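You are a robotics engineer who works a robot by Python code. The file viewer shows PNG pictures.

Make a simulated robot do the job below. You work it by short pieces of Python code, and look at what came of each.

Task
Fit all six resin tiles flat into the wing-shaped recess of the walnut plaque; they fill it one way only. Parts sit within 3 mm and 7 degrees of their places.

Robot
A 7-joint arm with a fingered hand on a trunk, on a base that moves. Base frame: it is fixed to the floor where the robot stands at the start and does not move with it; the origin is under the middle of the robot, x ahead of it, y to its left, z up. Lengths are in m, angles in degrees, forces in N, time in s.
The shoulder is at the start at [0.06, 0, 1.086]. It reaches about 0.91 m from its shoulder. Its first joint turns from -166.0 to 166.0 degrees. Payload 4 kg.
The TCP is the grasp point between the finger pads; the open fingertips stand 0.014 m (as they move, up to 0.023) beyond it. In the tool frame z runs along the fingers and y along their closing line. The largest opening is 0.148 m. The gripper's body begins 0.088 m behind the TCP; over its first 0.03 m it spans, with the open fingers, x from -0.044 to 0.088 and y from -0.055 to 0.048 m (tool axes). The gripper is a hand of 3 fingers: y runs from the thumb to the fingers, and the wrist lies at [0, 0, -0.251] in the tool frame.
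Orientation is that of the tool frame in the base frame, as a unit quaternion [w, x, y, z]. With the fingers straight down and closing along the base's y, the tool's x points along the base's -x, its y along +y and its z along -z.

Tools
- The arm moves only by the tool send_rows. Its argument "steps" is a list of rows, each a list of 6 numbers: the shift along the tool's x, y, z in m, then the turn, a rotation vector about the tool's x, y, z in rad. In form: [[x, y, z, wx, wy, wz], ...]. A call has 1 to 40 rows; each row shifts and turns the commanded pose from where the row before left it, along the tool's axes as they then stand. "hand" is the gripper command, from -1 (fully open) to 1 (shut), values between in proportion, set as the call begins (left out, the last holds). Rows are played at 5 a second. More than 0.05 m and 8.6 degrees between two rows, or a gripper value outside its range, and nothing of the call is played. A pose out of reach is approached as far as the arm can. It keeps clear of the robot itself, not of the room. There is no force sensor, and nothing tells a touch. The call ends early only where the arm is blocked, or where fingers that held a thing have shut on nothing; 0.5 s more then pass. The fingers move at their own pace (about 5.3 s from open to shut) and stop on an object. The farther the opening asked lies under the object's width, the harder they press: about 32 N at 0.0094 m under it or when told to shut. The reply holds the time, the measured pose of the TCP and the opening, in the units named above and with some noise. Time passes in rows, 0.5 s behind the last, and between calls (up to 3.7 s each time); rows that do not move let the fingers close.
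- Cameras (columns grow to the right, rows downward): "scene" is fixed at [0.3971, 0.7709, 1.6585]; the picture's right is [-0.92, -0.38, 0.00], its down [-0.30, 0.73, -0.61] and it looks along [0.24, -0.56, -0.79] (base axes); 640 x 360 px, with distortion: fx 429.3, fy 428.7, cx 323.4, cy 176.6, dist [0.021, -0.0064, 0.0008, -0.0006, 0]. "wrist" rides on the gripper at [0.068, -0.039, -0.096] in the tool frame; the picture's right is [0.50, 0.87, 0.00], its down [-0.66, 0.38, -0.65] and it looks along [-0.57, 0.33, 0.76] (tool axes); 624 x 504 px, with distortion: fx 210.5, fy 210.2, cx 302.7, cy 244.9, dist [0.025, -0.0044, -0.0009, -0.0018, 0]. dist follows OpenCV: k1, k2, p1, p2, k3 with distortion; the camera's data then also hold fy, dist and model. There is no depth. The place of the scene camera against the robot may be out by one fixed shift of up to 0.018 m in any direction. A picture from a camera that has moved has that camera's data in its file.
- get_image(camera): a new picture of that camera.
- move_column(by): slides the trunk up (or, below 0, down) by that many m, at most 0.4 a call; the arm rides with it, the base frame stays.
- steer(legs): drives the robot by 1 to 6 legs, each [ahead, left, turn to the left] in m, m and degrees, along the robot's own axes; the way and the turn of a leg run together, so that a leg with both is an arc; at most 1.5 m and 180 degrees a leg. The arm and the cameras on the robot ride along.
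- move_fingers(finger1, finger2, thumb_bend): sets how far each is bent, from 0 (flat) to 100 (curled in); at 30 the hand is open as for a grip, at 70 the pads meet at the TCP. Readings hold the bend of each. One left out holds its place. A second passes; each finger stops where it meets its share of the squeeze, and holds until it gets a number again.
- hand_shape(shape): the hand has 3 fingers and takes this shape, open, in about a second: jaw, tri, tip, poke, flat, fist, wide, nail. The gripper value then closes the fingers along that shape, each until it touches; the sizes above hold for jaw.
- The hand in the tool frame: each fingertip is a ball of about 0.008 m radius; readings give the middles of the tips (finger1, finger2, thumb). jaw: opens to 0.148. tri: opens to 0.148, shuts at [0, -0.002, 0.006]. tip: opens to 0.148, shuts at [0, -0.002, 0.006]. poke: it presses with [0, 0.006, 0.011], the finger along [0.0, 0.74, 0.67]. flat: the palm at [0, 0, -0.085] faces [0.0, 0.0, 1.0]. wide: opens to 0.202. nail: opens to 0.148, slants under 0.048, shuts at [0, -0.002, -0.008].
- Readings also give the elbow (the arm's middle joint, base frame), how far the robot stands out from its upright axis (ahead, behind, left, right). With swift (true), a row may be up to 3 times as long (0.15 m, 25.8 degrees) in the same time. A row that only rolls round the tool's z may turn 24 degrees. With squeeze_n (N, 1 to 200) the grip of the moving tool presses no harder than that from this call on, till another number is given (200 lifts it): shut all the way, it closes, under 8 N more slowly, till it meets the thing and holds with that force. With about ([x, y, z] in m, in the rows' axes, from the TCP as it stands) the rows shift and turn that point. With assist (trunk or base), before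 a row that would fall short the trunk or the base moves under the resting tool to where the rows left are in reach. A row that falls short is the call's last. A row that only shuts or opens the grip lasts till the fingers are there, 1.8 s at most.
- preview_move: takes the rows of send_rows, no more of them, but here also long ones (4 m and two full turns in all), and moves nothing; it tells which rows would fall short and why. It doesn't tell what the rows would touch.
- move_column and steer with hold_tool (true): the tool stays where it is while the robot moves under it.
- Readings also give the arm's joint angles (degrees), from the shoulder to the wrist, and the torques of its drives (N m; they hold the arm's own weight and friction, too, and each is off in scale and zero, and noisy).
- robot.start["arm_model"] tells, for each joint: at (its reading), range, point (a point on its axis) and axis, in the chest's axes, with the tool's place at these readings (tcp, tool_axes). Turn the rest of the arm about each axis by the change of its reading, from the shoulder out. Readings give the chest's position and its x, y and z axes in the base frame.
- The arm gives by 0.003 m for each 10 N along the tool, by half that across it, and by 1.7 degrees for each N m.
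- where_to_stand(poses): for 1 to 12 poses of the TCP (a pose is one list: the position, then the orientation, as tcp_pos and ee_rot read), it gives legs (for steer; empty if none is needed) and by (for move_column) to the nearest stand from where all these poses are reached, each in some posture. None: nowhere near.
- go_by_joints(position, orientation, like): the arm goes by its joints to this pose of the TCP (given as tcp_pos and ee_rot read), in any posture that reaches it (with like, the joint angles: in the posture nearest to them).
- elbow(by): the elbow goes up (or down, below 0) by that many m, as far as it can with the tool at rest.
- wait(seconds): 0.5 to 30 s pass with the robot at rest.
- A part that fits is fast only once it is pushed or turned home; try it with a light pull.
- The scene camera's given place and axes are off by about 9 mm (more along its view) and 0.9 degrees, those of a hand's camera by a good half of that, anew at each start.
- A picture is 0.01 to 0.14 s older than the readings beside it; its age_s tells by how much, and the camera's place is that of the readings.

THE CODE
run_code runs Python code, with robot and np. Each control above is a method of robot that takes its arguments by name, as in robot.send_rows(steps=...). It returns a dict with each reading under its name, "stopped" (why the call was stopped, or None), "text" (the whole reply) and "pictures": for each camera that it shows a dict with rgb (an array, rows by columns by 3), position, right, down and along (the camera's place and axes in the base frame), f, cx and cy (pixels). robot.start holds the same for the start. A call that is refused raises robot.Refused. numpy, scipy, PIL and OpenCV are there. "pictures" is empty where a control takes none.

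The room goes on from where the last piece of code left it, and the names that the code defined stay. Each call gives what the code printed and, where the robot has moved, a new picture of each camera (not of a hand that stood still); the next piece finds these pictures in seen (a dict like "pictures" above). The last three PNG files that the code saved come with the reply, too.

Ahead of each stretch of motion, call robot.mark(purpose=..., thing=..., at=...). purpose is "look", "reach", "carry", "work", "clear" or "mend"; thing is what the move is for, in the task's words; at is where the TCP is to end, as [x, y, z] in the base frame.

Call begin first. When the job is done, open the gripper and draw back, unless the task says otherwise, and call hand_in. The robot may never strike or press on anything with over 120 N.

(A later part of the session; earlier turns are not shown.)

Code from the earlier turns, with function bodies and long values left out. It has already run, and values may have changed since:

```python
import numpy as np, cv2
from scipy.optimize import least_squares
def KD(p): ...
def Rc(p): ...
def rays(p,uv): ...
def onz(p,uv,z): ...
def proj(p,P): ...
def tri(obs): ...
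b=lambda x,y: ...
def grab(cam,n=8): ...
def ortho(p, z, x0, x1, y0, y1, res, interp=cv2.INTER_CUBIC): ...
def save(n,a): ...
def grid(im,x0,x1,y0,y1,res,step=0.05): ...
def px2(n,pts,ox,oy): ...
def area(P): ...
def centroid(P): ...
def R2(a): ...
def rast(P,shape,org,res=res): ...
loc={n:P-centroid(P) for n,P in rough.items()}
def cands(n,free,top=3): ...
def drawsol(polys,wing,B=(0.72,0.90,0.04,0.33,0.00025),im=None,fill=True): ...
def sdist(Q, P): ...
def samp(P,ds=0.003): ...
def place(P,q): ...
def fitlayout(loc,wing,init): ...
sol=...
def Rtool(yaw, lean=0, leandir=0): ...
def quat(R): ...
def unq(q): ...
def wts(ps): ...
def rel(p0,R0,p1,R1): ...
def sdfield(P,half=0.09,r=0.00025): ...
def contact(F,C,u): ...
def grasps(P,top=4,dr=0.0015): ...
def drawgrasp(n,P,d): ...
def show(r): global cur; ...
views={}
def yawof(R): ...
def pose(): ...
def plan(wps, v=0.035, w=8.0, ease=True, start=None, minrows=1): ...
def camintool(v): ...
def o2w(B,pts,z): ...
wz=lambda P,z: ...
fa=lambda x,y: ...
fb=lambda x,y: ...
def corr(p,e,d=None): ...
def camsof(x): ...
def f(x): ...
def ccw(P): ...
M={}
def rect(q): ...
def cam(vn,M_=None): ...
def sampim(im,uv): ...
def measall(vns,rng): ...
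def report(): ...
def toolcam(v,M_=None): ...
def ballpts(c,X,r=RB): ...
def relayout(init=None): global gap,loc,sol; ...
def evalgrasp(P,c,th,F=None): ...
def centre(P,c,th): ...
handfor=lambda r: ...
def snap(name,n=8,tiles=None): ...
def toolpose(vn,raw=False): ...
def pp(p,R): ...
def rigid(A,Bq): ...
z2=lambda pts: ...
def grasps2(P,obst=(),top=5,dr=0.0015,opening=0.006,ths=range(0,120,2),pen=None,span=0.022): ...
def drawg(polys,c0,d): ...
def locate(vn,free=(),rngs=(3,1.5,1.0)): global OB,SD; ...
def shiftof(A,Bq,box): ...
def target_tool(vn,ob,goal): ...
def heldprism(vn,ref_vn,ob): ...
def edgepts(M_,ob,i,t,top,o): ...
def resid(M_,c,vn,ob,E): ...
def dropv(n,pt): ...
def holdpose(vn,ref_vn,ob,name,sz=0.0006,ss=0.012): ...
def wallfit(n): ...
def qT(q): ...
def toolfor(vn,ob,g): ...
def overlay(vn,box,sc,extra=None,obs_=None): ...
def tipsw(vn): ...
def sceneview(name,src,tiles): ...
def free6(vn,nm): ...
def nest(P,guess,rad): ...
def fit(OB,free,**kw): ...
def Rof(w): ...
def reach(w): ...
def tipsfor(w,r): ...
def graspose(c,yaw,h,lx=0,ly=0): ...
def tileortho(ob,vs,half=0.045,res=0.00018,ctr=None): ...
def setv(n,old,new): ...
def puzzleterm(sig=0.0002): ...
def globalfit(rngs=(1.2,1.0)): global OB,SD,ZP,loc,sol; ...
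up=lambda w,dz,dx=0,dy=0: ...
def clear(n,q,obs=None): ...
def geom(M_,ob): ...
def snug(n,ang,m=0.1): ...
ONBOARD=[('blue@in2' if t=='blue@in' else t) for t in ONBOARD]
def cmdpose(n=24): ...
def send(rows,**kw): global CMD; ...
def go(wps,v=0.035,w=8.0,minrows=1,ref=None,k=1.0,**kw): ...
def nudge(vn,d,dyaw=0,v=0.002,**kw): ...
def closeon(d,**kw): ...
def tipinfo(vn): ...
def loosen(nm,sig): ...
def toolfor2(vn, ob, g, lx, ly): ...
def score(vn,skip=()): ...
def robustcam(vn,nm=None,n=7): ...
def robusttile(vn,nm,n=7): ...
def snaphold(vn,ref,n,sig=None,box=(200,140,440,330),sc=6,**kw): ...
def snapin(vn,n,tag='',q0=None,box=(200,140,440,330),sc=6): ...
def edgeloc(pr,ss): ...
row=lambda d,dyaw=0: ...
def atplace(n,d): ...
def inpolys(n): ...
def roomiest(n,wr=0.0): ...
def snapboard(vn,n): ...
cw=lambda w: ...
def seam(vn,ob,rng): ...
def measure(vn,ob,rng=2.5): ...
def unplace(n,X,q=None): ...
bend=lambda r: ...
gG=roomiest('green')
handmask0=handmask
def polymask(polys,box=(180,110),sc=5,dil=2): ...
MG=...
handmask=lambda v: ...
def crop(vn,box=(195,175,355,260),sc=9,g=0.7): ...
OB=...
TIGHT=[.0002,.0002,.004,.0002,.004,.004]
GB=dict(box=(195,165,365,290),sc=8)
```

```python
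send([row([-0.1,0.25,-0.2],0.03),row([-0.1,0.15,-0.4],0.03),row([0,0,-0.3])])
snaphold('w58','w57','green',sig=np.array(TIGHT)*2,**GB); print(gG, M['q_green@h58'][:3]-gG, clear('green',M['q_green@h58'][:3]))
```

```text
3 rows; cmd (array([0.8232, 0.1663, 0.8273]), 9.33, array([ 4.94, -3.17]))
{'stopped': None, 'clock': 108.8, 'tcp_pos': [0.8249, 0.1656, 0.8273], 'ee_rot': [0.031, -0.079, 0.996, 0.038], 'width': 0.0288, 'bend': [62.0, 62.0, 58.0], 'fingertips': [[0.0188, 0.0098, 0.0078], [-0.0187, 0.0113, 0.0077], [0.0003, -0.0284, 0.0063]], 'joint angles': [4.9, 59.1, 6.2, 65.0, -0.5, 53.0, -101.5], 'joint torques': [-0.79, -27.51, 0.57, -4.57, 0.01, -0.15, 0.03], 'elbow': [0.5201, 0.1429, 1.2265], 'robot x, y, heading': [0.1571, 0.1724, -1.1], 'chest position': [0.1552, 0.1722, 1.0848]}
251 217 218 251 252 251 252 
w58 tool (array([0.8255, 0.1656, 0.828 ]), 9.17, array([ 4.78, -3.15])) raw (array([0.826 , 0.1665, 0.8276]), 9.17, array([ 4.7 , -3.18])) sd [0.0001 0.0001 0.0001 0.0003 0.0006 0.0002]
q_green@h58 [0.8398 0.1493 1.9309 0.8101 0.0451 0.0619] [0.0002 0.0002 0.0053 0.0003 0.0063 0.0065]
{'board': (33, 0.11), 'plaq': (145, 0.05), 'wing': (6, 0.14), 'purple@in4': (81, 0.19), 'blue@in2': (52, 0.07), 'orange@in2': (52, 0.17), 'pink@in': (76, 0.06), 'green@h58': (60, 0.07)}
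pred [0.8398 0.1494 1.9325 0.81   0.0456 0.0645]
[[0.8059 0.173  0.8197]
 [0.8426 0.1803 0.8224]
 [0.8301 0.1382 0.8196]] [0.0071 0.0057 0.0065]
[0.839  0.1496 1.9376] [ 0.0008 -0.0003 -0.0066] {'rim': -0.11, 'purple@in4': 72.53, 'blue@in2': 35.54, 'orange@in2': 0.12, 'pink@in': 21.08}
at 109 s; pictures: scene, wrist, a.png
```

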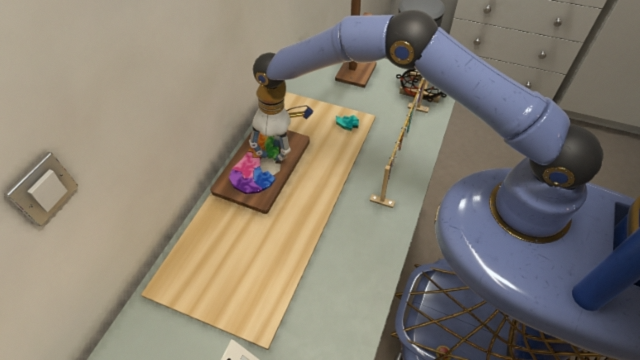

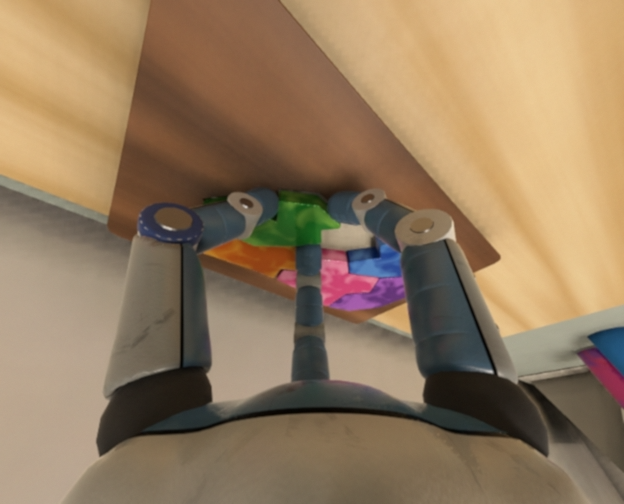

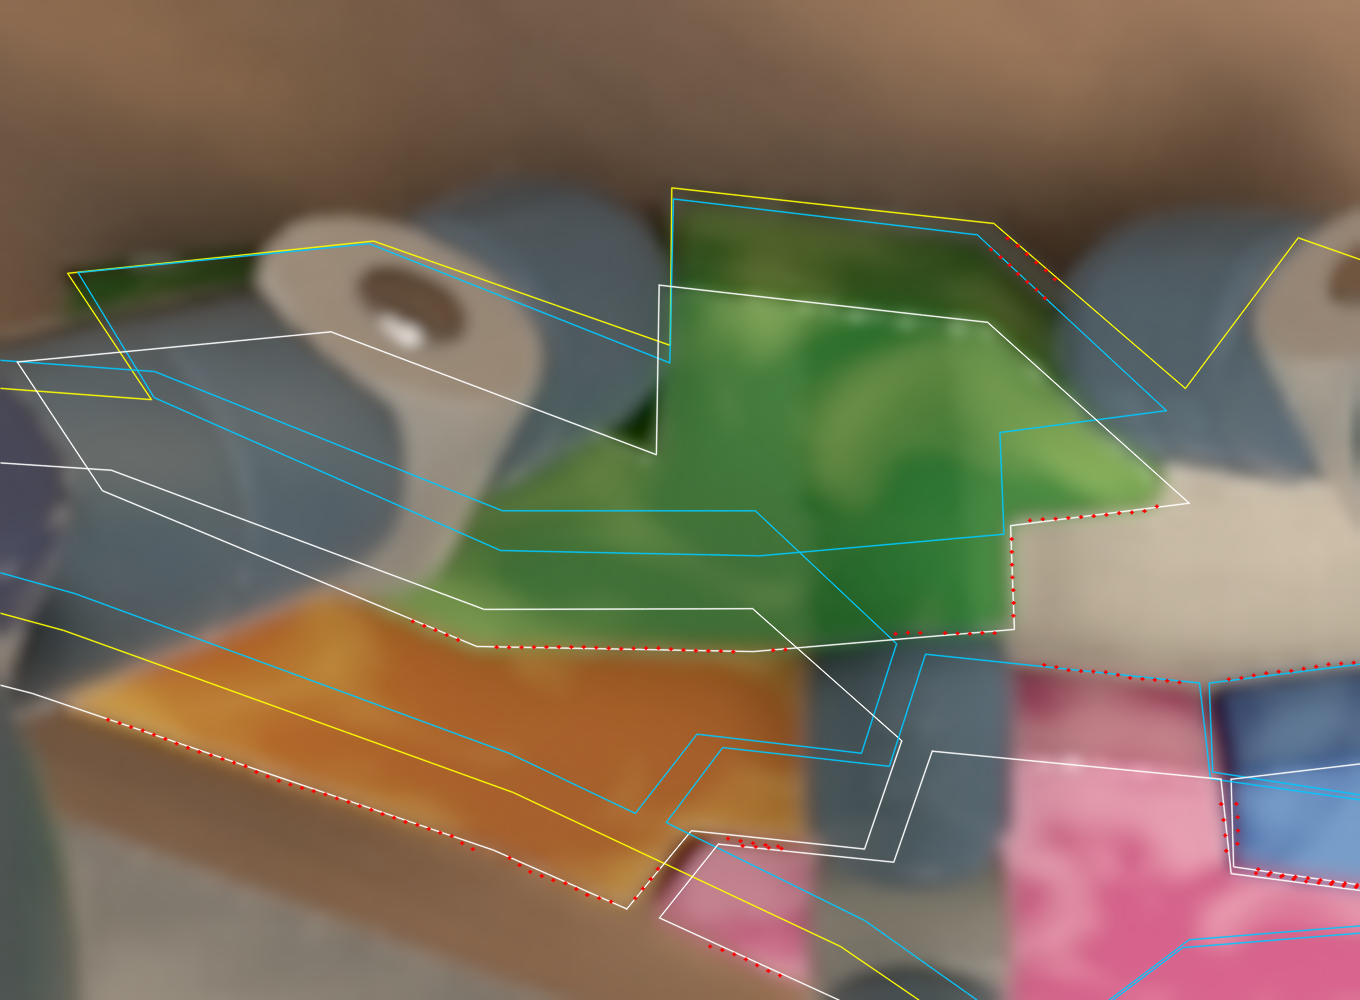

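```python
robot.mark(purpose='clear',thing='green resin tile',at=[0.8255,0.1656,0.828])
r=robot.move_fingers(finger1=60.0,finger2=61.2,thumb_bend=56.0); show(r)
MG2=np.maximum.reduce([MG,np.roll(MG,(-3,-7),(0,1))*(np.arange(624)<280),np.roll(MG,(-3,7),(0,1))*(np.arange(624)>332)]).astype(np.uint8)
handmask=lambda v:MG2
snapin('w59','green',q0=gG,**GB);
```

```text
{'stopped': None, 'clock': 110.0, 'tcp_pos': [0.825, 0.1656, 0.8274], 'ee_rot': [0.031, -0.079, 0.996, 0.038], 'width': 0.0341, 'bend': [60.0, 62.0, 57.0], 'fingertips': [[0.0213, 0.0134, 0.0076], [-0.0187, 0.0113, 0.0077], [0.001, -0.0309, 0.0058]], 'joint angles': [4.9, 59.1, 6.2, 65.0, -0.5, 53.0, -101.5], 'joint torques': [-0.69, -27.6, 0.77, -4.3, 0.04, -0.06, 0.02], 'elbow': [0.5201, 0.1429, 1.2265], 'robot x, y, heading': [0.1571, 0.1724, -1.1], 'chest position': [0.1552, 0.1722, 1.0848]}
245 202 203 245 245 245 245 
w59 tool (array([0.8256, 0.1656, 0.828 ]), 9.16, array([ 4.78, -3.19])) raw (array([0.8261, 0.1665, 0.8277]), 9.16, array([ 4.69, -3.21])) sd [0.0001 0.0001 0.0001 0.0003 0.0006 0.0002]
q_green@in [0.8415 0.1511 1.9862] [0.0002 0.0001 0.0053]
{'board': (34, 0.1), 'plaq': (142, 0.05), 'wing': (2, 0.28), 'purple@in4': (77, 0.18), 'blue@in2': (51, 0.06), 'orange@in2': (72, 0.21), 'pink@in': (75, 0.07), 'green@in': (47, 0.09)}
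goal [0.8389 0.1497 1.9376] {'rim': -1.25, 'purple@in4': 71.15, 'blue@in2': 34.19, 'orange@in2': -2.89, 'pink@in': 19.63}
free green@in [ 0.8419  0.1514  1.9777  0.805  -0.0052 -0.0309] [0.0012 0.0012 0.0226 0.0016 0.0257 0.0169] floor 0.8054
[[0.8029 0.1761 0.82  ]
 [0.8427 0.1802 0.8224]
 [0.8299 0.1355 0.8199]] [0.0106 0.0043 0.0083]
at 110 s; pictures: scene, wrist, a.png
```

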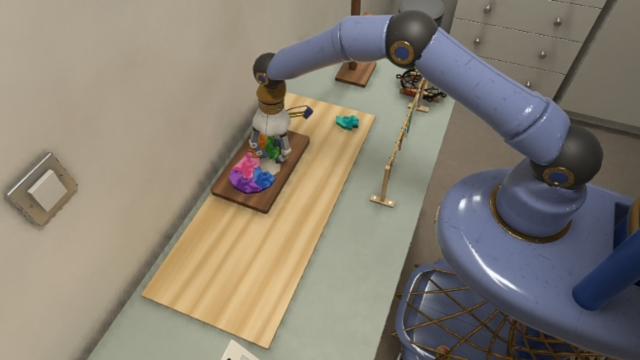

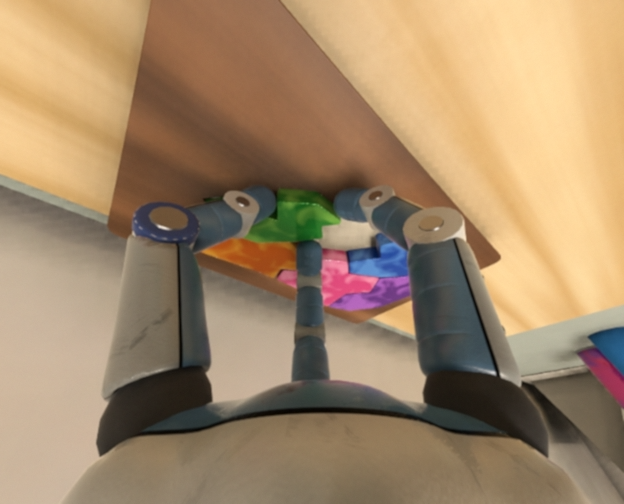

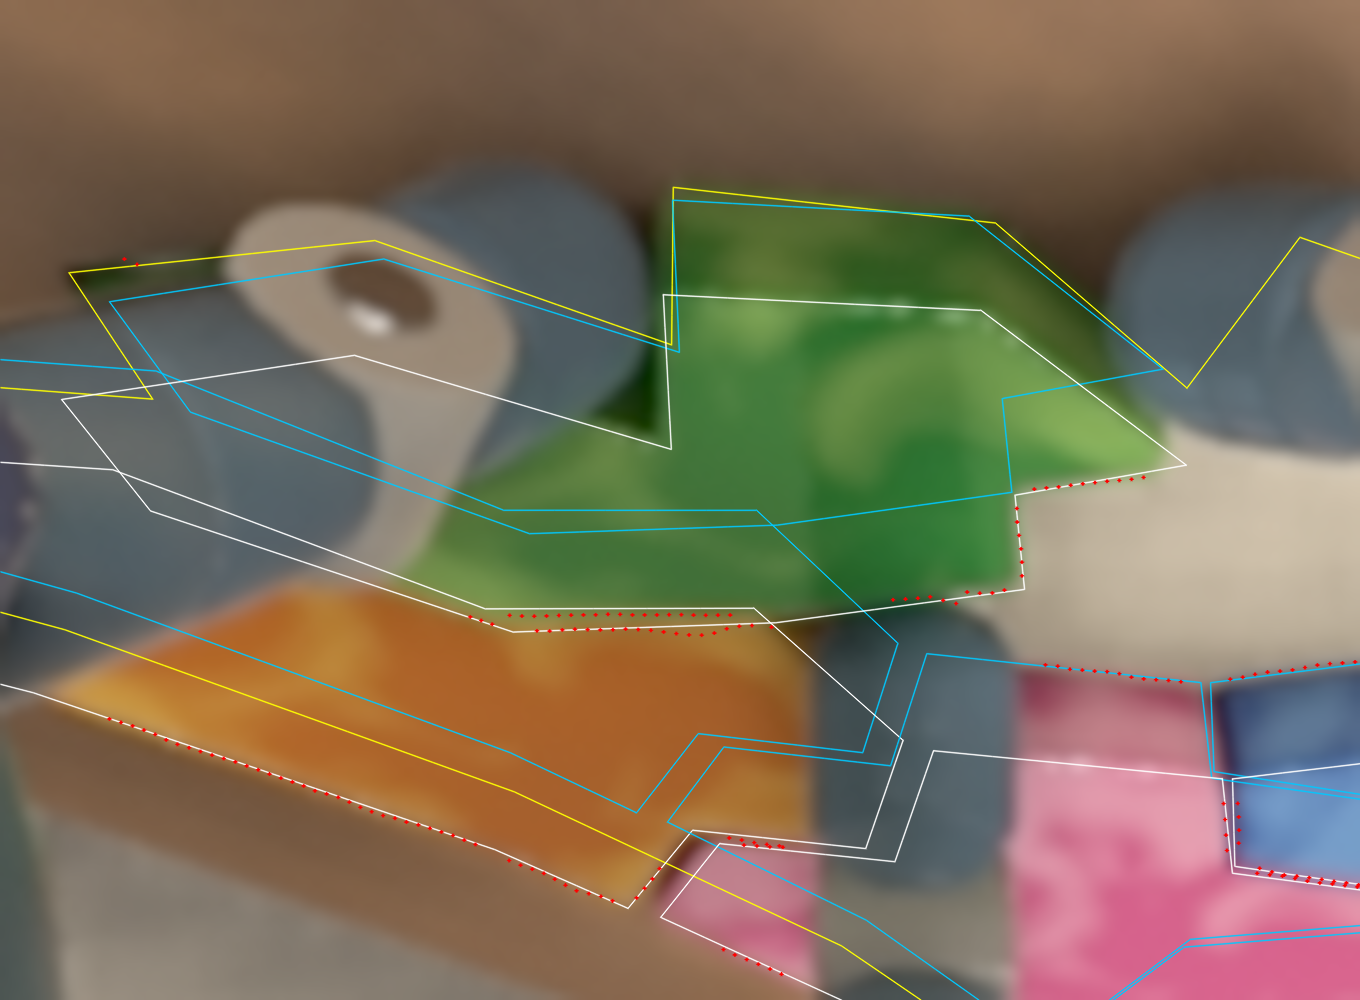

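```python
M['q_green@in']=gG.copy()
save('a.png',np.vstack([crop('w59',(195,175,355,260)),overlay('w59',(195,175,355,260),9)]))
def scenecrop(vn,box=(220,110,320,200),sc=10):
    x0,y0,x1,y1=box; s=views[vn]['scene']['rgb'][y0:y1,x0:x1]; return cv2.resize((255*(np.clip(s,0,255)/255)**0.8).astype(np.uint8),None,fx=sc,fy=sc,interpolation=cv2.INTER_CUBIC)
save('b.png',np.hstack([scenecrop('w58',(240,120,300,180),12),scenecrop('w59',(240,120,300,180),12)]))
```

```text
at 110 s; pictures: a.png, b.png
```

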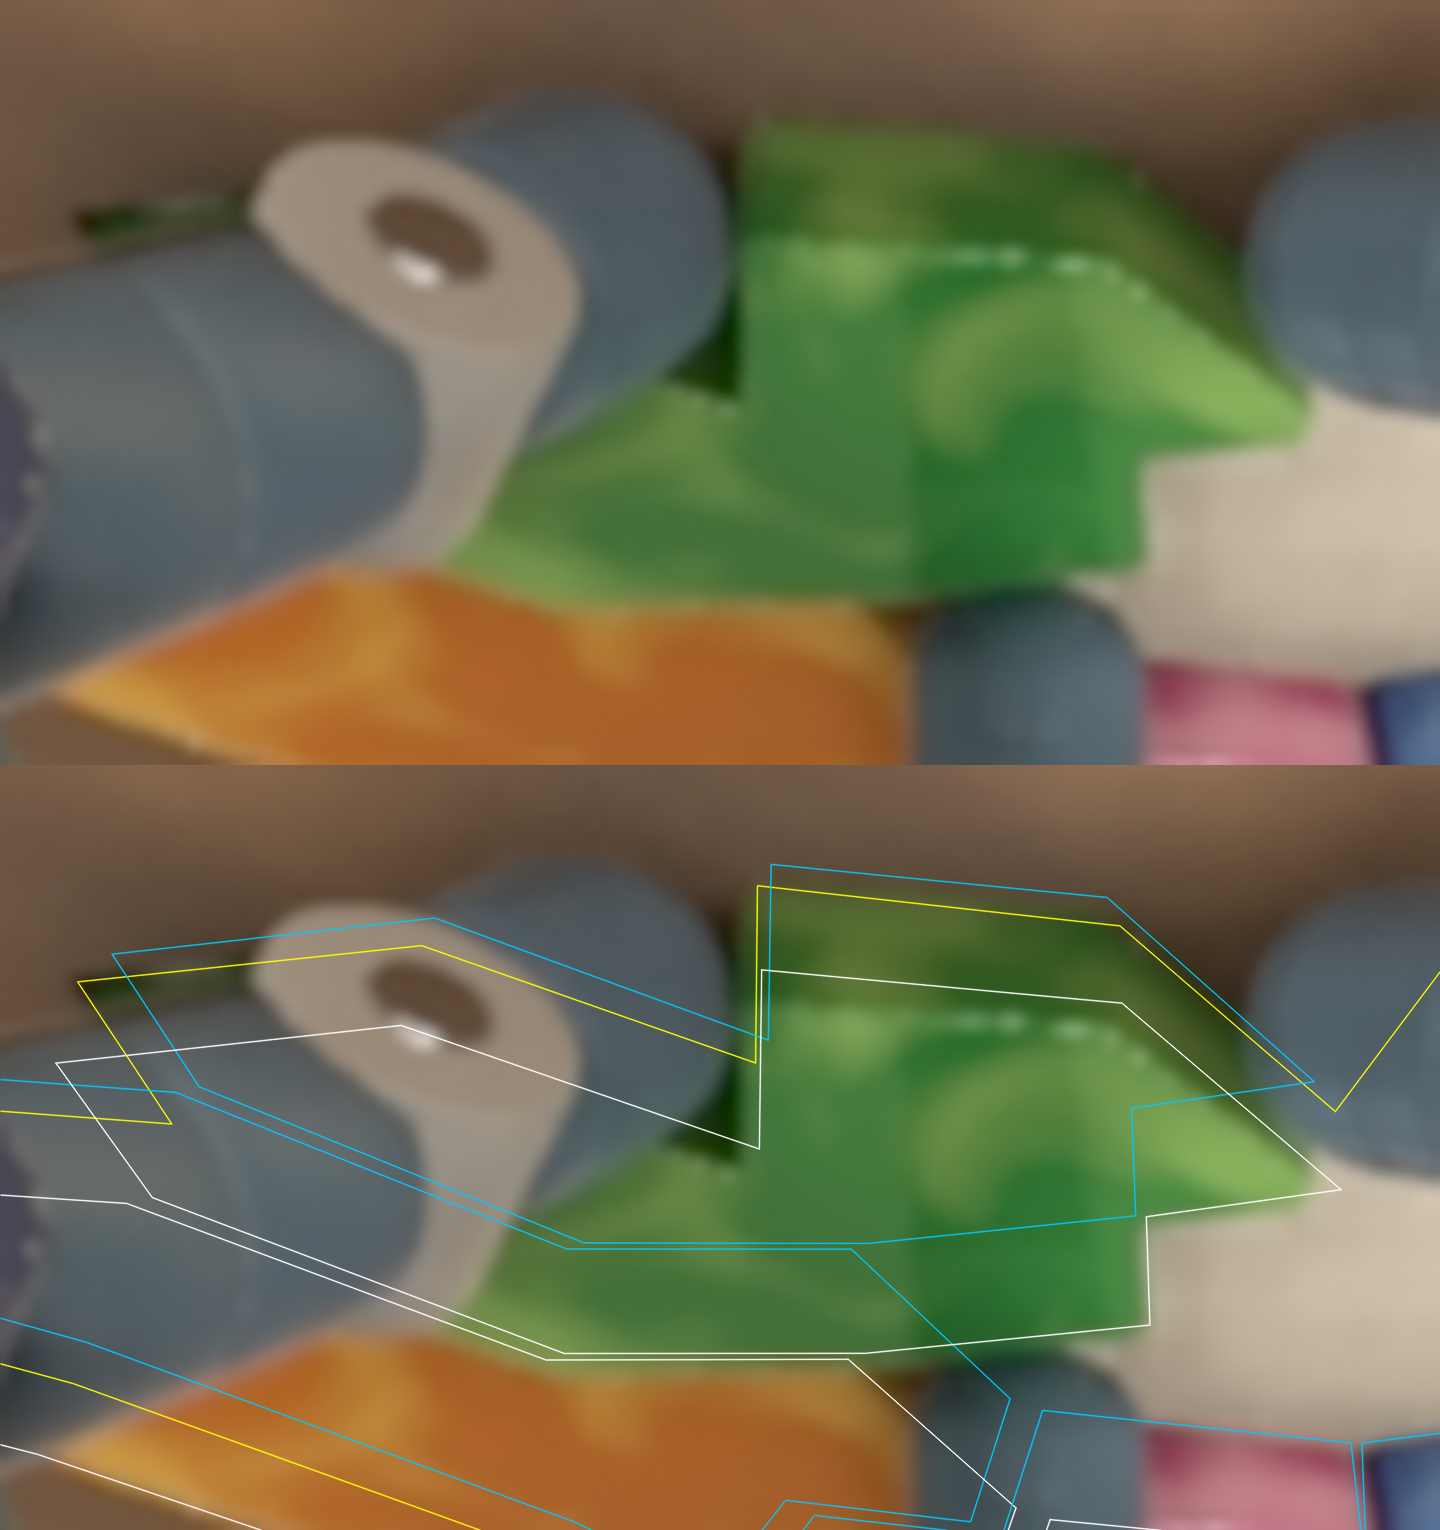

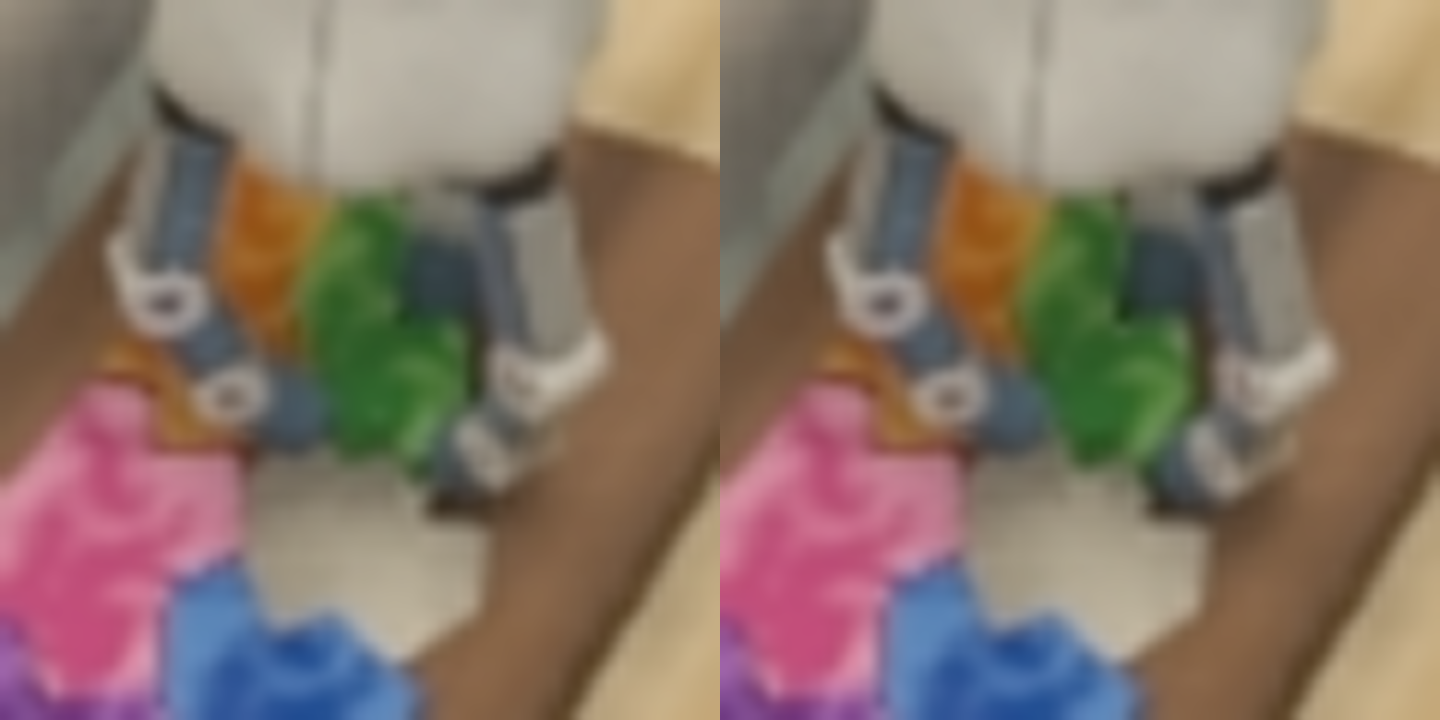

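```python
def verts(nm):
    q=M['q_'+nm]; a_,Ra=qT(q); n=nm.split('@')[0]; L=loc[n]; t=M['h'][3]
    return Ra.apply(np.c_[L,np.zeros(len(L))])+a_, Ra.apply(np.c_[L,np.full(len(L),t)])+a_
b58,t58=verts('green@h58'); print(b58[:3])
c8,c9=cam('w58'),cam('w59')
obs=[(1,1,(0,0)),(1,0,(-5,-18)),(0,1,(8,-16)),(0,0,(12,-25)),(2,1,(3,-15)),(9,1,(3,-37)),(8,1,(10,-50)),(6,1,(30,-30)),(10,1,(0,-42))]
tg_=np.array([proj(c8,(t58 if tp else b58)[[i]])[0]+np.array(d)/9 for i,tp,d in obs])
def f_(x):
    M['q_green@h59']=x; b,t=verts('green@h59'); return np.r_[(proj(c9,np.array([(t if tp else b)[i] for i,tp,d in obs]))-tg_).ravel()/0.5,(x-M['q_green@h58'])/[.003,.003,.05,.004,.3,.3]]
o=least_squares(f_,M['q_green@h58'].copy(),x_scale=[.001,.001,.02,.001,.02,.02]); print(o.x,o.fun.round(1)); f_(o.x)
V=views['w59']; V['tiles']=[t for t in V['tiles'] if not t.startswith('green')]+['green@h59']
b,t=verts('green@h59'); print(np.c_[b,sdist(b[:,:2],M['wing']),sdist(t[:,:2],geom(M,'orange@in2')[0]),t[:,2]])
im1=overlay('w59',(195,175,355,260),9)
locate('w59',['q_green@h59'],(1.2,1.0))
b,t=verts('green@h59'); print(np.c_[b,sdist(b[:,:2],M['wing']),sdist(t[:,:2],geom(M,'orange@in2')[0]),t[:,2]])
save('a.png',np.vstack([im1,overlay('w59',(195,175,355,260),9,obs_=OB)]))
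```

```text
[[0.8119 0.1617 0.8096]
 [0.824  0.1419 0.8089]
 [0.836  0.1497 0.8099]]
[ 0.8388  0.1489  1.9606  0.8076 -0.0381 -0.0248] [ 0.7  0.3  0.7 -0.2 -1.3  0.4 -2.6 -1.6  1.8 -0.1  0.9  0.4 -0.1  0.6 -1.1 -0.4  0.9  0.7 -0.3 -0.1  0.6 -0.6 -0.3 -0.3]
[[ 0.8107  0.1605  0.8084  0.0004  0.0373  0.8211]
 [ 0.8233  0.1411  0.8084  0.0002  0.0347  0.8211]
 [ 0.8351  0.1493  0.8077 -0.0007  0.0203  0.8204]
 [ 0.8413  0.1257  0.8081 -0.0005  0.0229  0.8208]
 [ 0.858   0.1101  0.8078  0.0001  0.0106  0.8205]
 [ 0.865   0.1194  0.8073 -0.0006  0.0003  0.8201]
 [ 0.8604  0.1493  0.8068 -0.0251  0.0003  0.8195]
 [ 0.8461  0.1671  0.8069 -0.0216  0.0015  0.8196]
 [ 0.8303  0.182   0.8071 -0.0183  0.0205  0.8198]
 [ 0.8227  0.1743  0.8076 -0.0114  0.0259  0.8203]
 [ 0.8122  0.1834  0.8078 -0.0002  0.0384  0.8205]]
w59 tool (array([0.8256, 0.1656, 0.828 ]), 9.16, array([ 4.77, -3.17])) raw (array([0.8261, 0.1665, 0.8277]), 9.16, array([ 4.69, -3.21])) sd [0.0001 0.0001 0.0001 0.0003 0.0006 0.0002]
q_green@h59 [ 0.8376  0.1485  1.9697  0.8076 -0.0535  0.0447] [0.0014 0.0015 0.0216 0.0021 0.0258 0.029 ]
{'board': (34, 0.1), 'plaq': (142, 0.05), 'purple@in4': (77, 0.17), 'blue@in2': (51, 0.05), 'orange@in2': (52, 0.18), 'pink@in': (75, 0.06), 'green@h59': (25, 0.05)}
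[[ 0.8094  0.1597  0.8097  0.0019  0.0387  0.8223]
 [ 0.8221  0.1405  0.8081  0.0008  0.0364  0.8208]
 [ 0.8338  0.1488  0.8079 -0.0004  0.022   0.8205]
 [ 0.8403  0.1253  0.8065  0.0005  0.0239  0.8192]
 [ 0.857   0.1099  0.8049 -0.0004  0.0118  0.8176]
 [ 0.8639  0.1192  0.8049 -0.001   0.0013  0.8176]
 [ 0.8591  0.1491  0.8065 -0.0238  0.0018  0.8192]
 [ 0.8447  0.1667  0.8081 -0.0205  0.0027  0.8208]
 [ 0.8288  0.1814  0.8096 -0.0169  0.0214  0.8223]
 [ 0.8213  0.1737  0.8096 -0.01    0.0267  0.8223]
 [ 0.8107  0.1826  0.8106  0.0012  0.0392  0.8233]]
at 110 s; pictures: a.png
```

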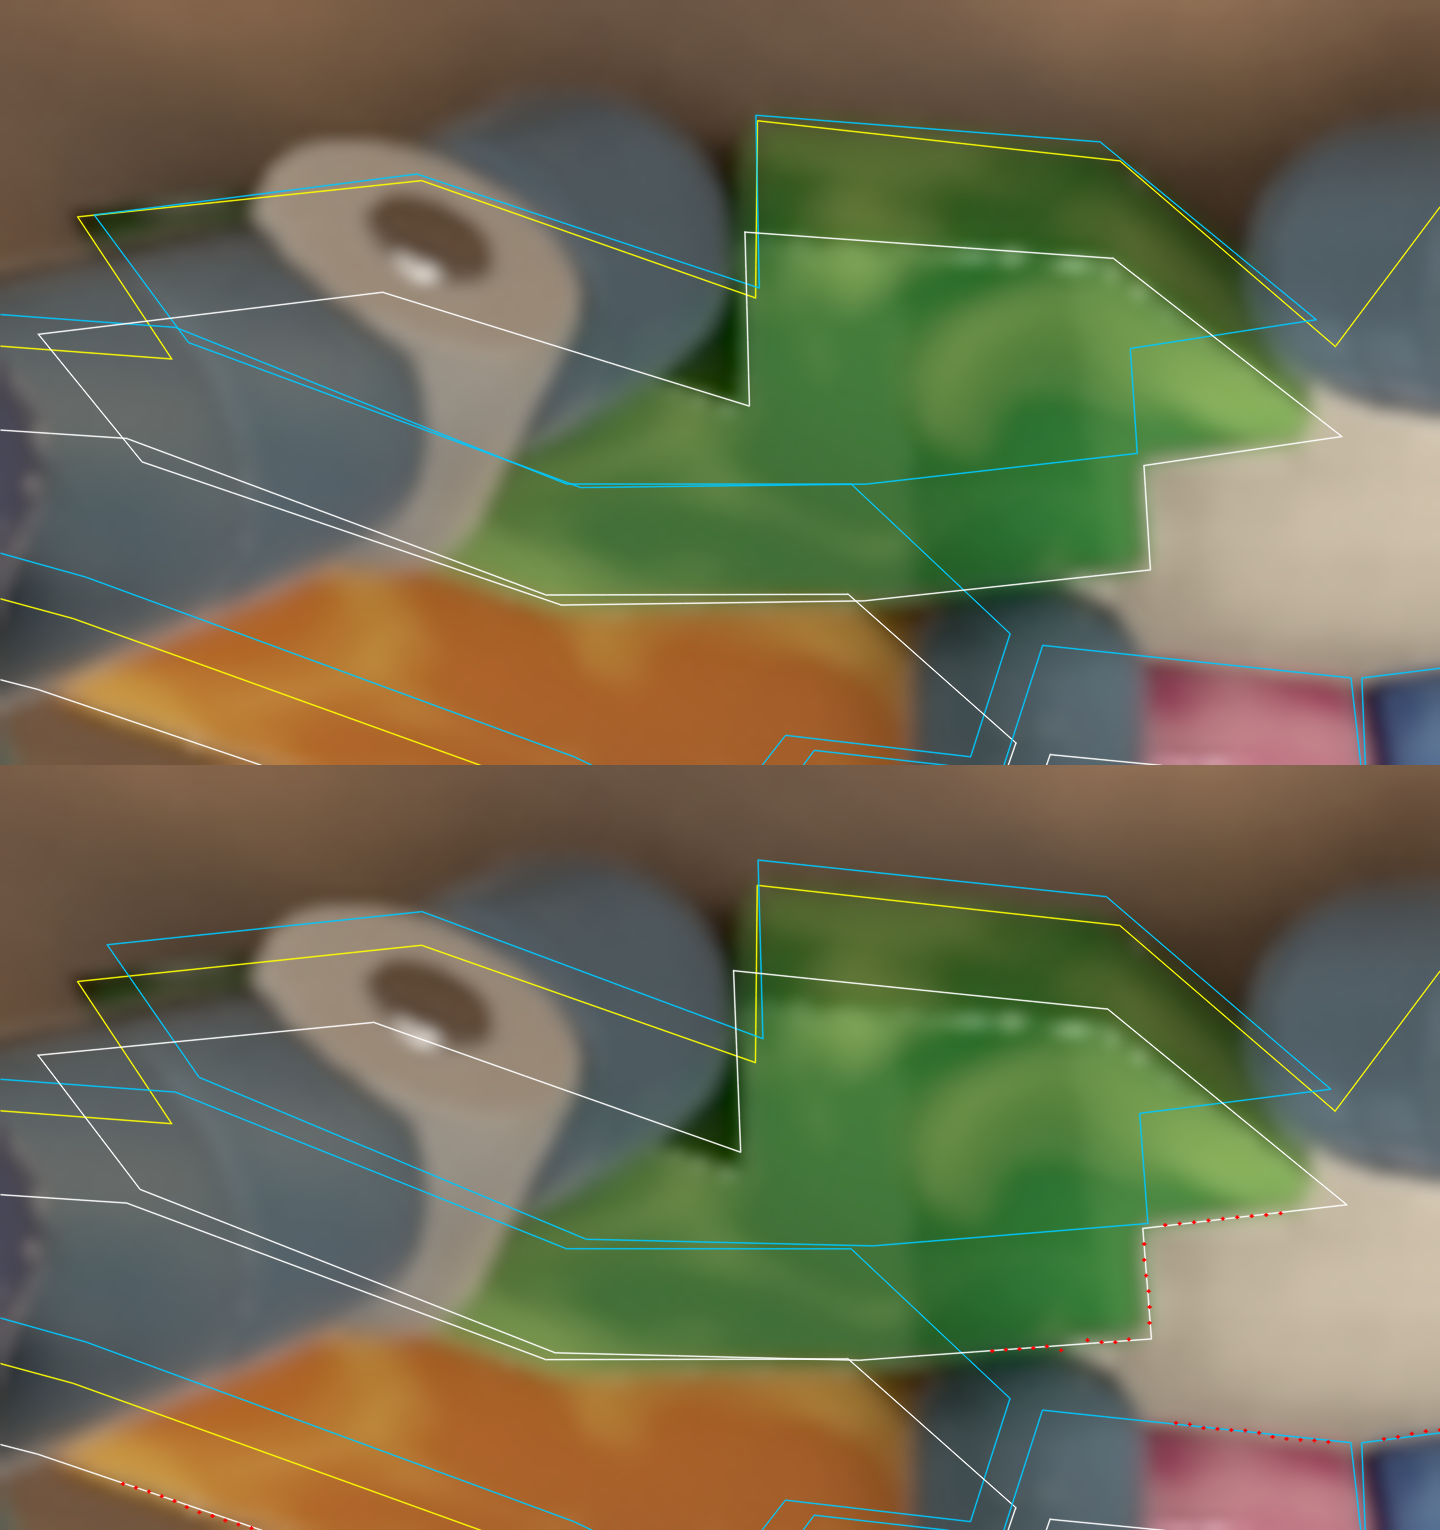

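```python
f_(o.x); q59=o.x.copy()
robot.mark(purpose='work',thing='green resin tile',at=[0.8191,0.1800,0.8345])
nudge('w59',[[-0.8,0.3,9.0],[-3.0,6,13.5],[-6.0,14,13.0]],0,v=0.008)
handmask=lambda v:MG2
v=snap('w60'); v['mask']=MG2; M['q_green@h60']=q59.copy(); v['tiles']=v['tiles']+['green@h60']; robustcam('w60','green@h60'); print(pp(*toolpose('w60'))); tipinfo('w60')
save('a.png',np.vstack([crop('w60',(195,160,355,245)),overlay('w60',(195,160,355,245),9)]))
```

```text
5 rows; cmd (array([0.8172, 0.1803, 0.8403]), 9.48, array([ 4.95, -3.17]))
{'stopped': None, 'clock': 111.4, 'tcp_pos': [0.8163, 0.1796, 0.8398], 'ee_rot': [0.031, -0.082, 0.995, 0.039], 'width': 0.0373, 'bend': [60.0, 61.0, 56.0], 'fingertips': [[0.023, 0.0132, 0.0049], [-0.0211, 0.0126, 0.005], [-0.0003, -0.0338, 0.0063]], 'joint angles': [3.0, 56.4, 4.8, 67.9, 1.1, 52.7, -101.4], 'joint torques': [-0.58, -27.19, 0.59, -4.36, 0.09, 0.03, 0.0], 'elbow': [0.5181, 0.1552, 1.2419], 'robot x, y, heading': [0.1571, 0.1724, -1.1], 'chest position': [0.1551, 0.1722, 1.0851]}
220 220 220 220 220 220 220 
(array([0.8182, 0.18  , 0.8413]), 9.64, array([ 4.79, -3.15]))
[[0.7937 0.1897 0.8359]
 [0.8372 0.1962 0.8387]
 [0.8245 0.1474 0.8326]] [ 0.0184  0.017  -0.0042]
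at 111 s; pictures: scene, wrist, a.png
```

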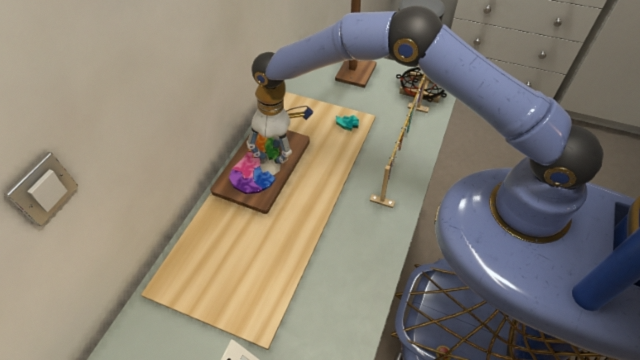

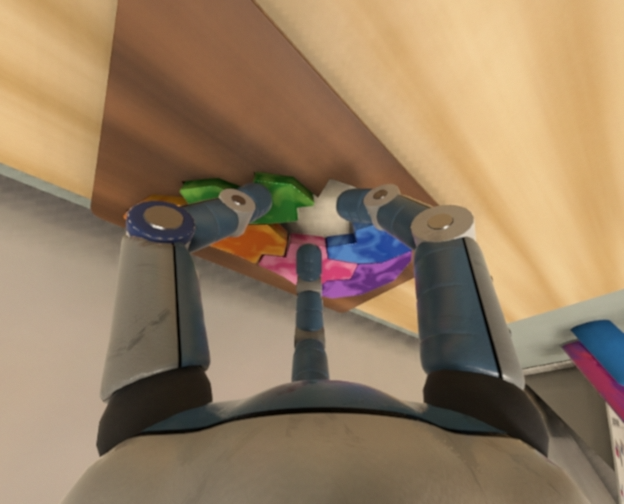

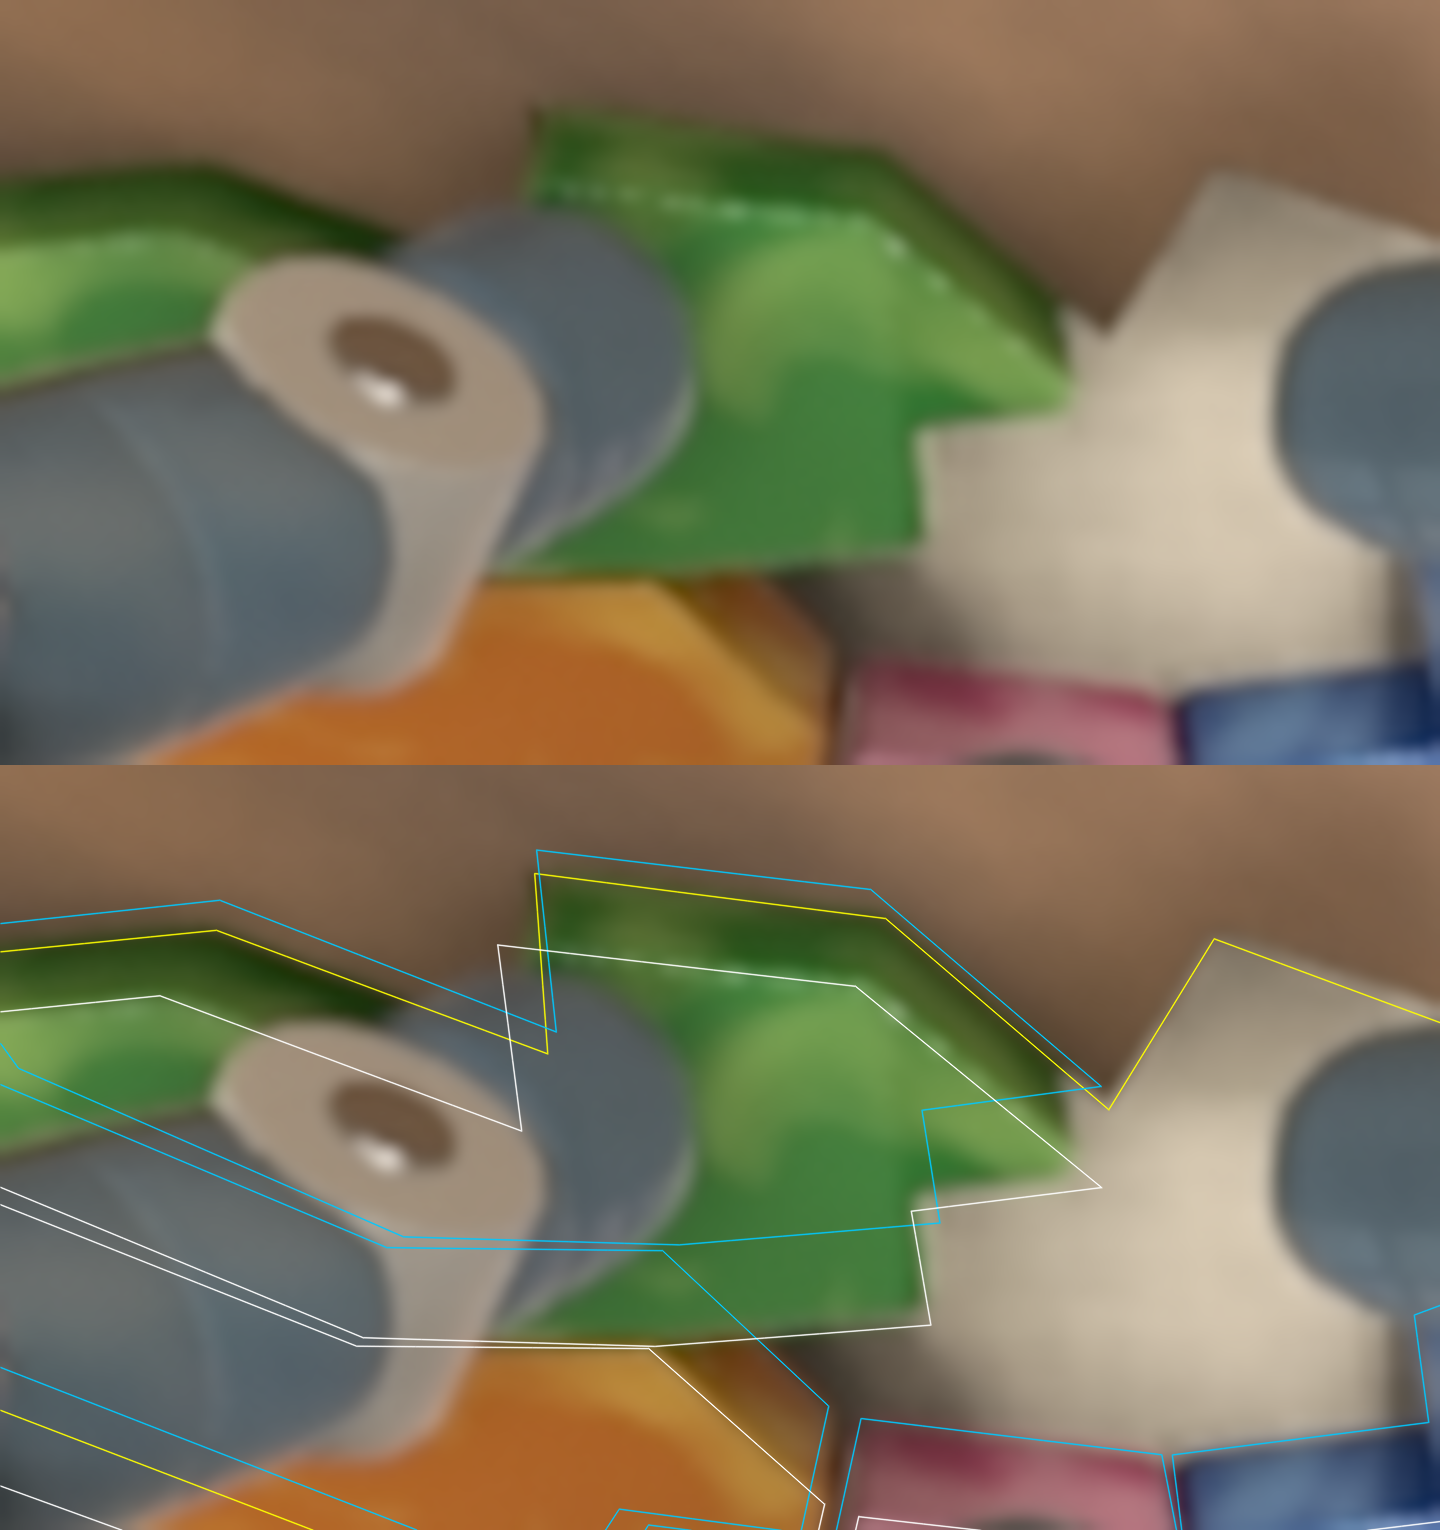

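```python
V=views['w60']; V['tiles']=[t for t in V['tiles'] if not t.startswith('green')]+['green@in']; M['q_green@in']=gG.copy()
m=polymask([[(-600,560),(0,390),(210,335),(230,280),(310,250),(385,262),(440,215),(540,205),(640,255),(693,350),(680,450),(600,510),(490,572),(440,665),(370,698),(300,695),(100,765),(-600,900)]],(195,160),9)
m2=MG2.copy(); m2[:250,196:290]=0; V['mask']=np.maximum(m,m2)
locate('w60',['q_green@in'],(2,1.5,1.0)); print(sol['green'],clear('green',M['q_green@in'])); free6('w60','green@in')
save('a.png',np.vstack([crop('w60',(170,160,330,245)),overlay('w60',(170,160,330,245),9,obs_=OB)]))
```

```text
w60 tool (array([0.8182, 0.18  , 0.8413]), 9.65, array([ 4.8 , -3.16])) raw (array([0.8189, 0.1797, 0.8406]), 9.64, array([ 4.8 , -3.21])) sd [0.0001 0.0001 0.0001 0.0003 0.0006 0.0003]
q_green@in [0.8394 0.1492 1.9508] [0.0016 0.0018 0.0094]
{'board': (32, 0.09), 'plaq': (127, 0.05), 'wing': (17, 0.08), 'purple@in4': (83, 0.13), 'blue@in2': (57, 0.07), 'orange@in2': (49, 0.13), 'pink@in': (85, 0.08), 'green@in': (24, 0.11)}
[0.8389 0.1497 1.9376] {'rim': -0.17, 'purple@in4': 72.79, 'blue@in2': 35.92, 'orange@in2': 0.39, 'pink@in': 21.77}
free green@in [0.8386 0.148  1.9326 0.8062 0.0213 0.0554] [0.0011 0.0006 0.0327 0.0011 0.0397 0.03  ] floor 0.8054
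at 111 s; pictures: a.png
```

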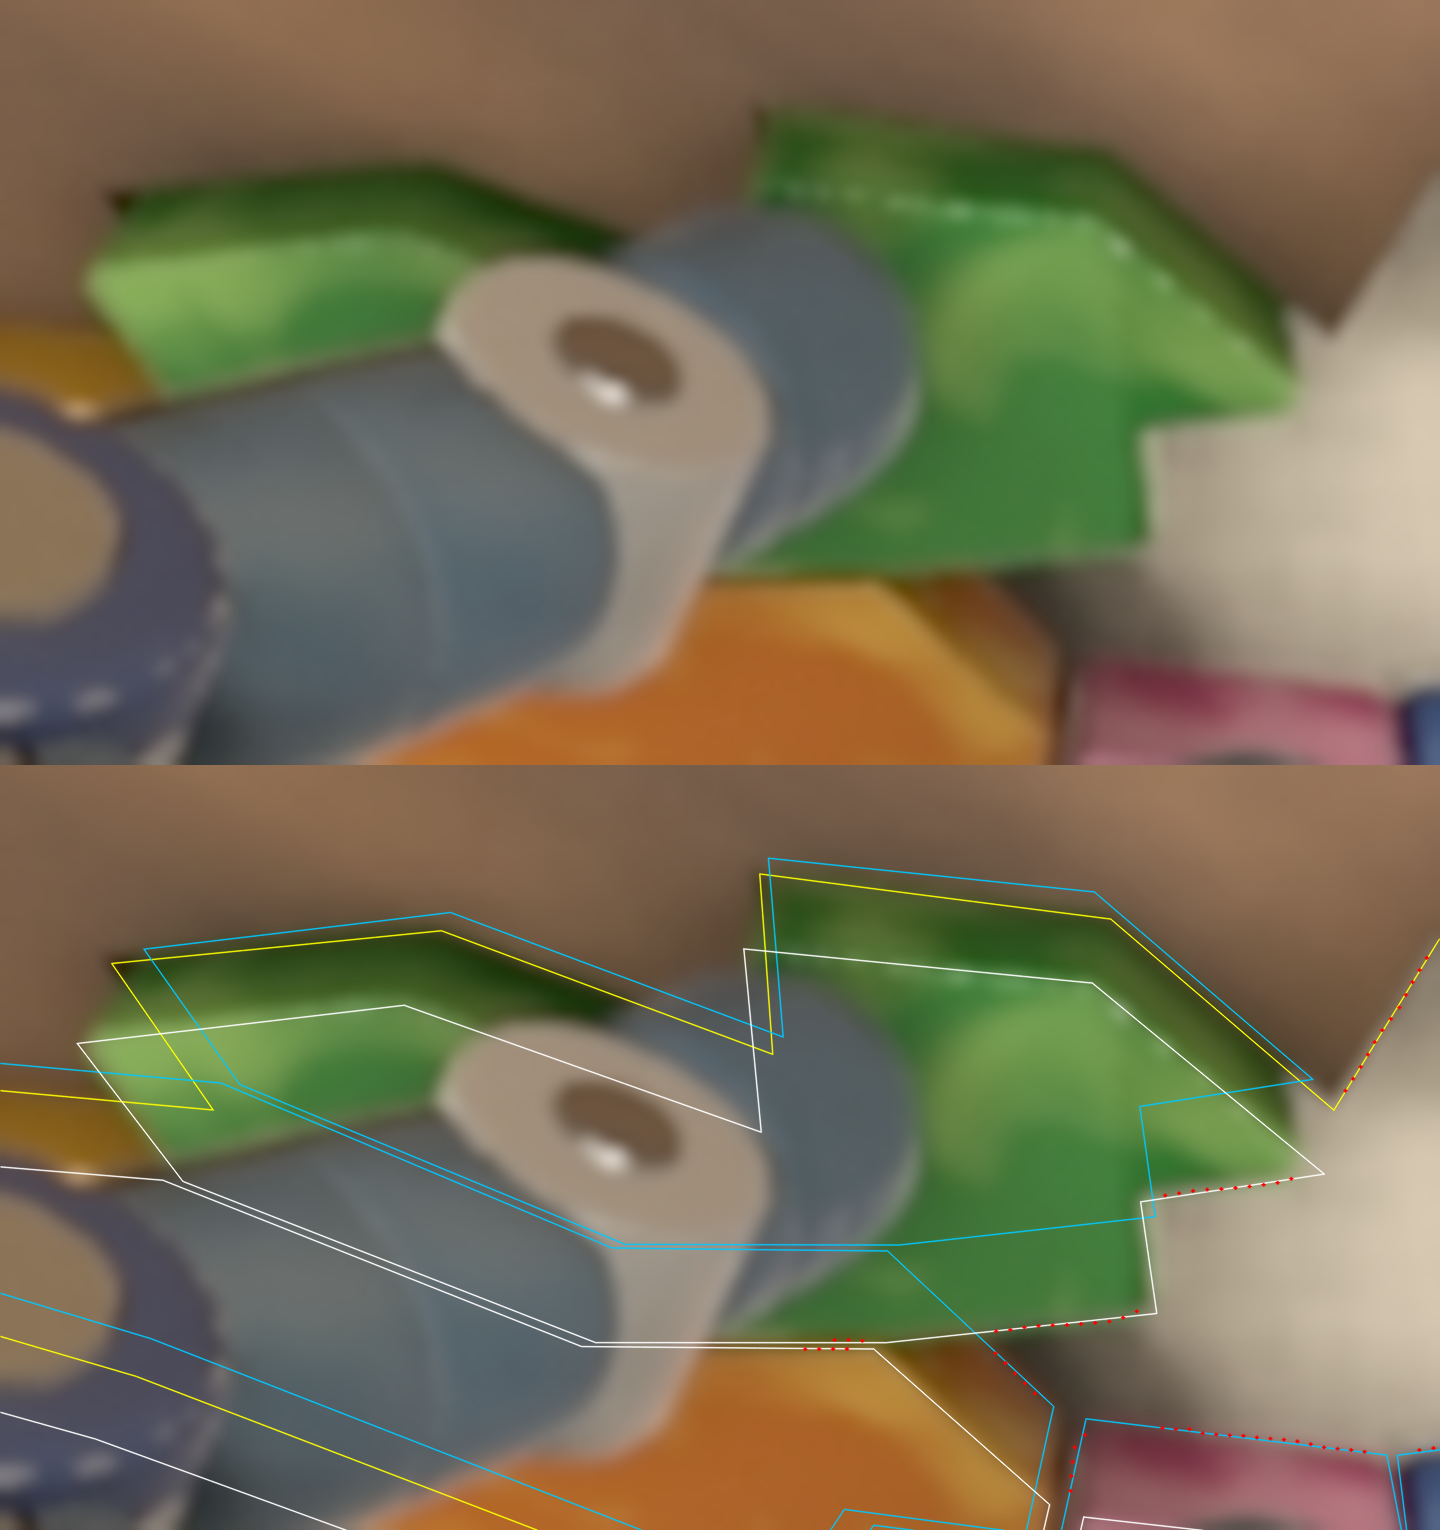

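```python
M['q_green@in']=np.array([0.8391,0.1493,1.943]); ONBOARD.append('green@in'); handmask=handmask0
gT=roomiest('teal')
G=grasps2(M['P_teal'],top=6)
ims=[drawg(inpolys('teal'),sol['teal'][:2],atplace('teal',d)) for d in G]
save('a.png',np.vstack([np.hstack(ims[:3]),np.hstack(ims[3:6])]))
for d in G: print(centre(M['P_teal'],d['c'],d['th']))
```

```text
roomiest [ 0.8205  0.2012 -0.7167] [0.0002 0.     0.0003] {'rim': 0.71, 'purple@in4': 28.49, 'blue@in2': 0.87, 'orange@in2': 1.48, 'pink@in': 0.71, 'green@in': 1.18}
13 86 [ 0.6885 -0.0353] [33.8 35.2 35. ] [ 4. -9. -1.] [ 4.  9. 10.]
15 14 [ 0.6955 -0.0333] [40.1 40.7 39.4] [12.  1. -3.] [12. 11. 11.]
29 114 [ 0.7025 -0.0363] [38.  39.4 39.3] [-24.   5.   5.] [24.  5. 13.]
33 60 [ 0.6845 -0.0313] [32.8 33.6 32.1] [10. 17. 25.] [10. 17. 25.]
35 98 [ 0.6865 -0.0363] [35.1 33.  35.1] [-8. 17. 17.] [ 8. 21. 25.]
43 48 [ 0.6855 -0.0323] [35.4 35.5 34.7] [22. -9. 37.] [22. 17. 37.]
(array([ 0.6882, -0.0361]), array([0.0347, 0.0347, 0.0347]), array([ 3.7524, -8.9552, -6.9418]))
(array([ 0.6953, -0.0325]), array([0.04, 0.04, 0.04]), array([11.9787, -1.0868, -5.3139]))
(array([ 0.7029, -0.0371]), array([0.0389, 0.0389, 0.0389]), array([-24.2476,   4.5418,  -0.0429]))
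(array([ 0.6837, -0.0311]), array([0.0329, 0.0329, 0.0329]), array([ 9.6164, 17.0448, 24.728 ]))
(array([ 0.6874, -0.0354]), array([0.0343, 0.0343, 0.0343]), array([-8.2476, 15.9502, 17.2471]))
(array([ 0.6853, -0.0319]), array([0.0352, 0.0352, 0.0352]), array([ 21.6164, -10.4359,  36.728 ]))
at 111 s; pictures: a.png
```

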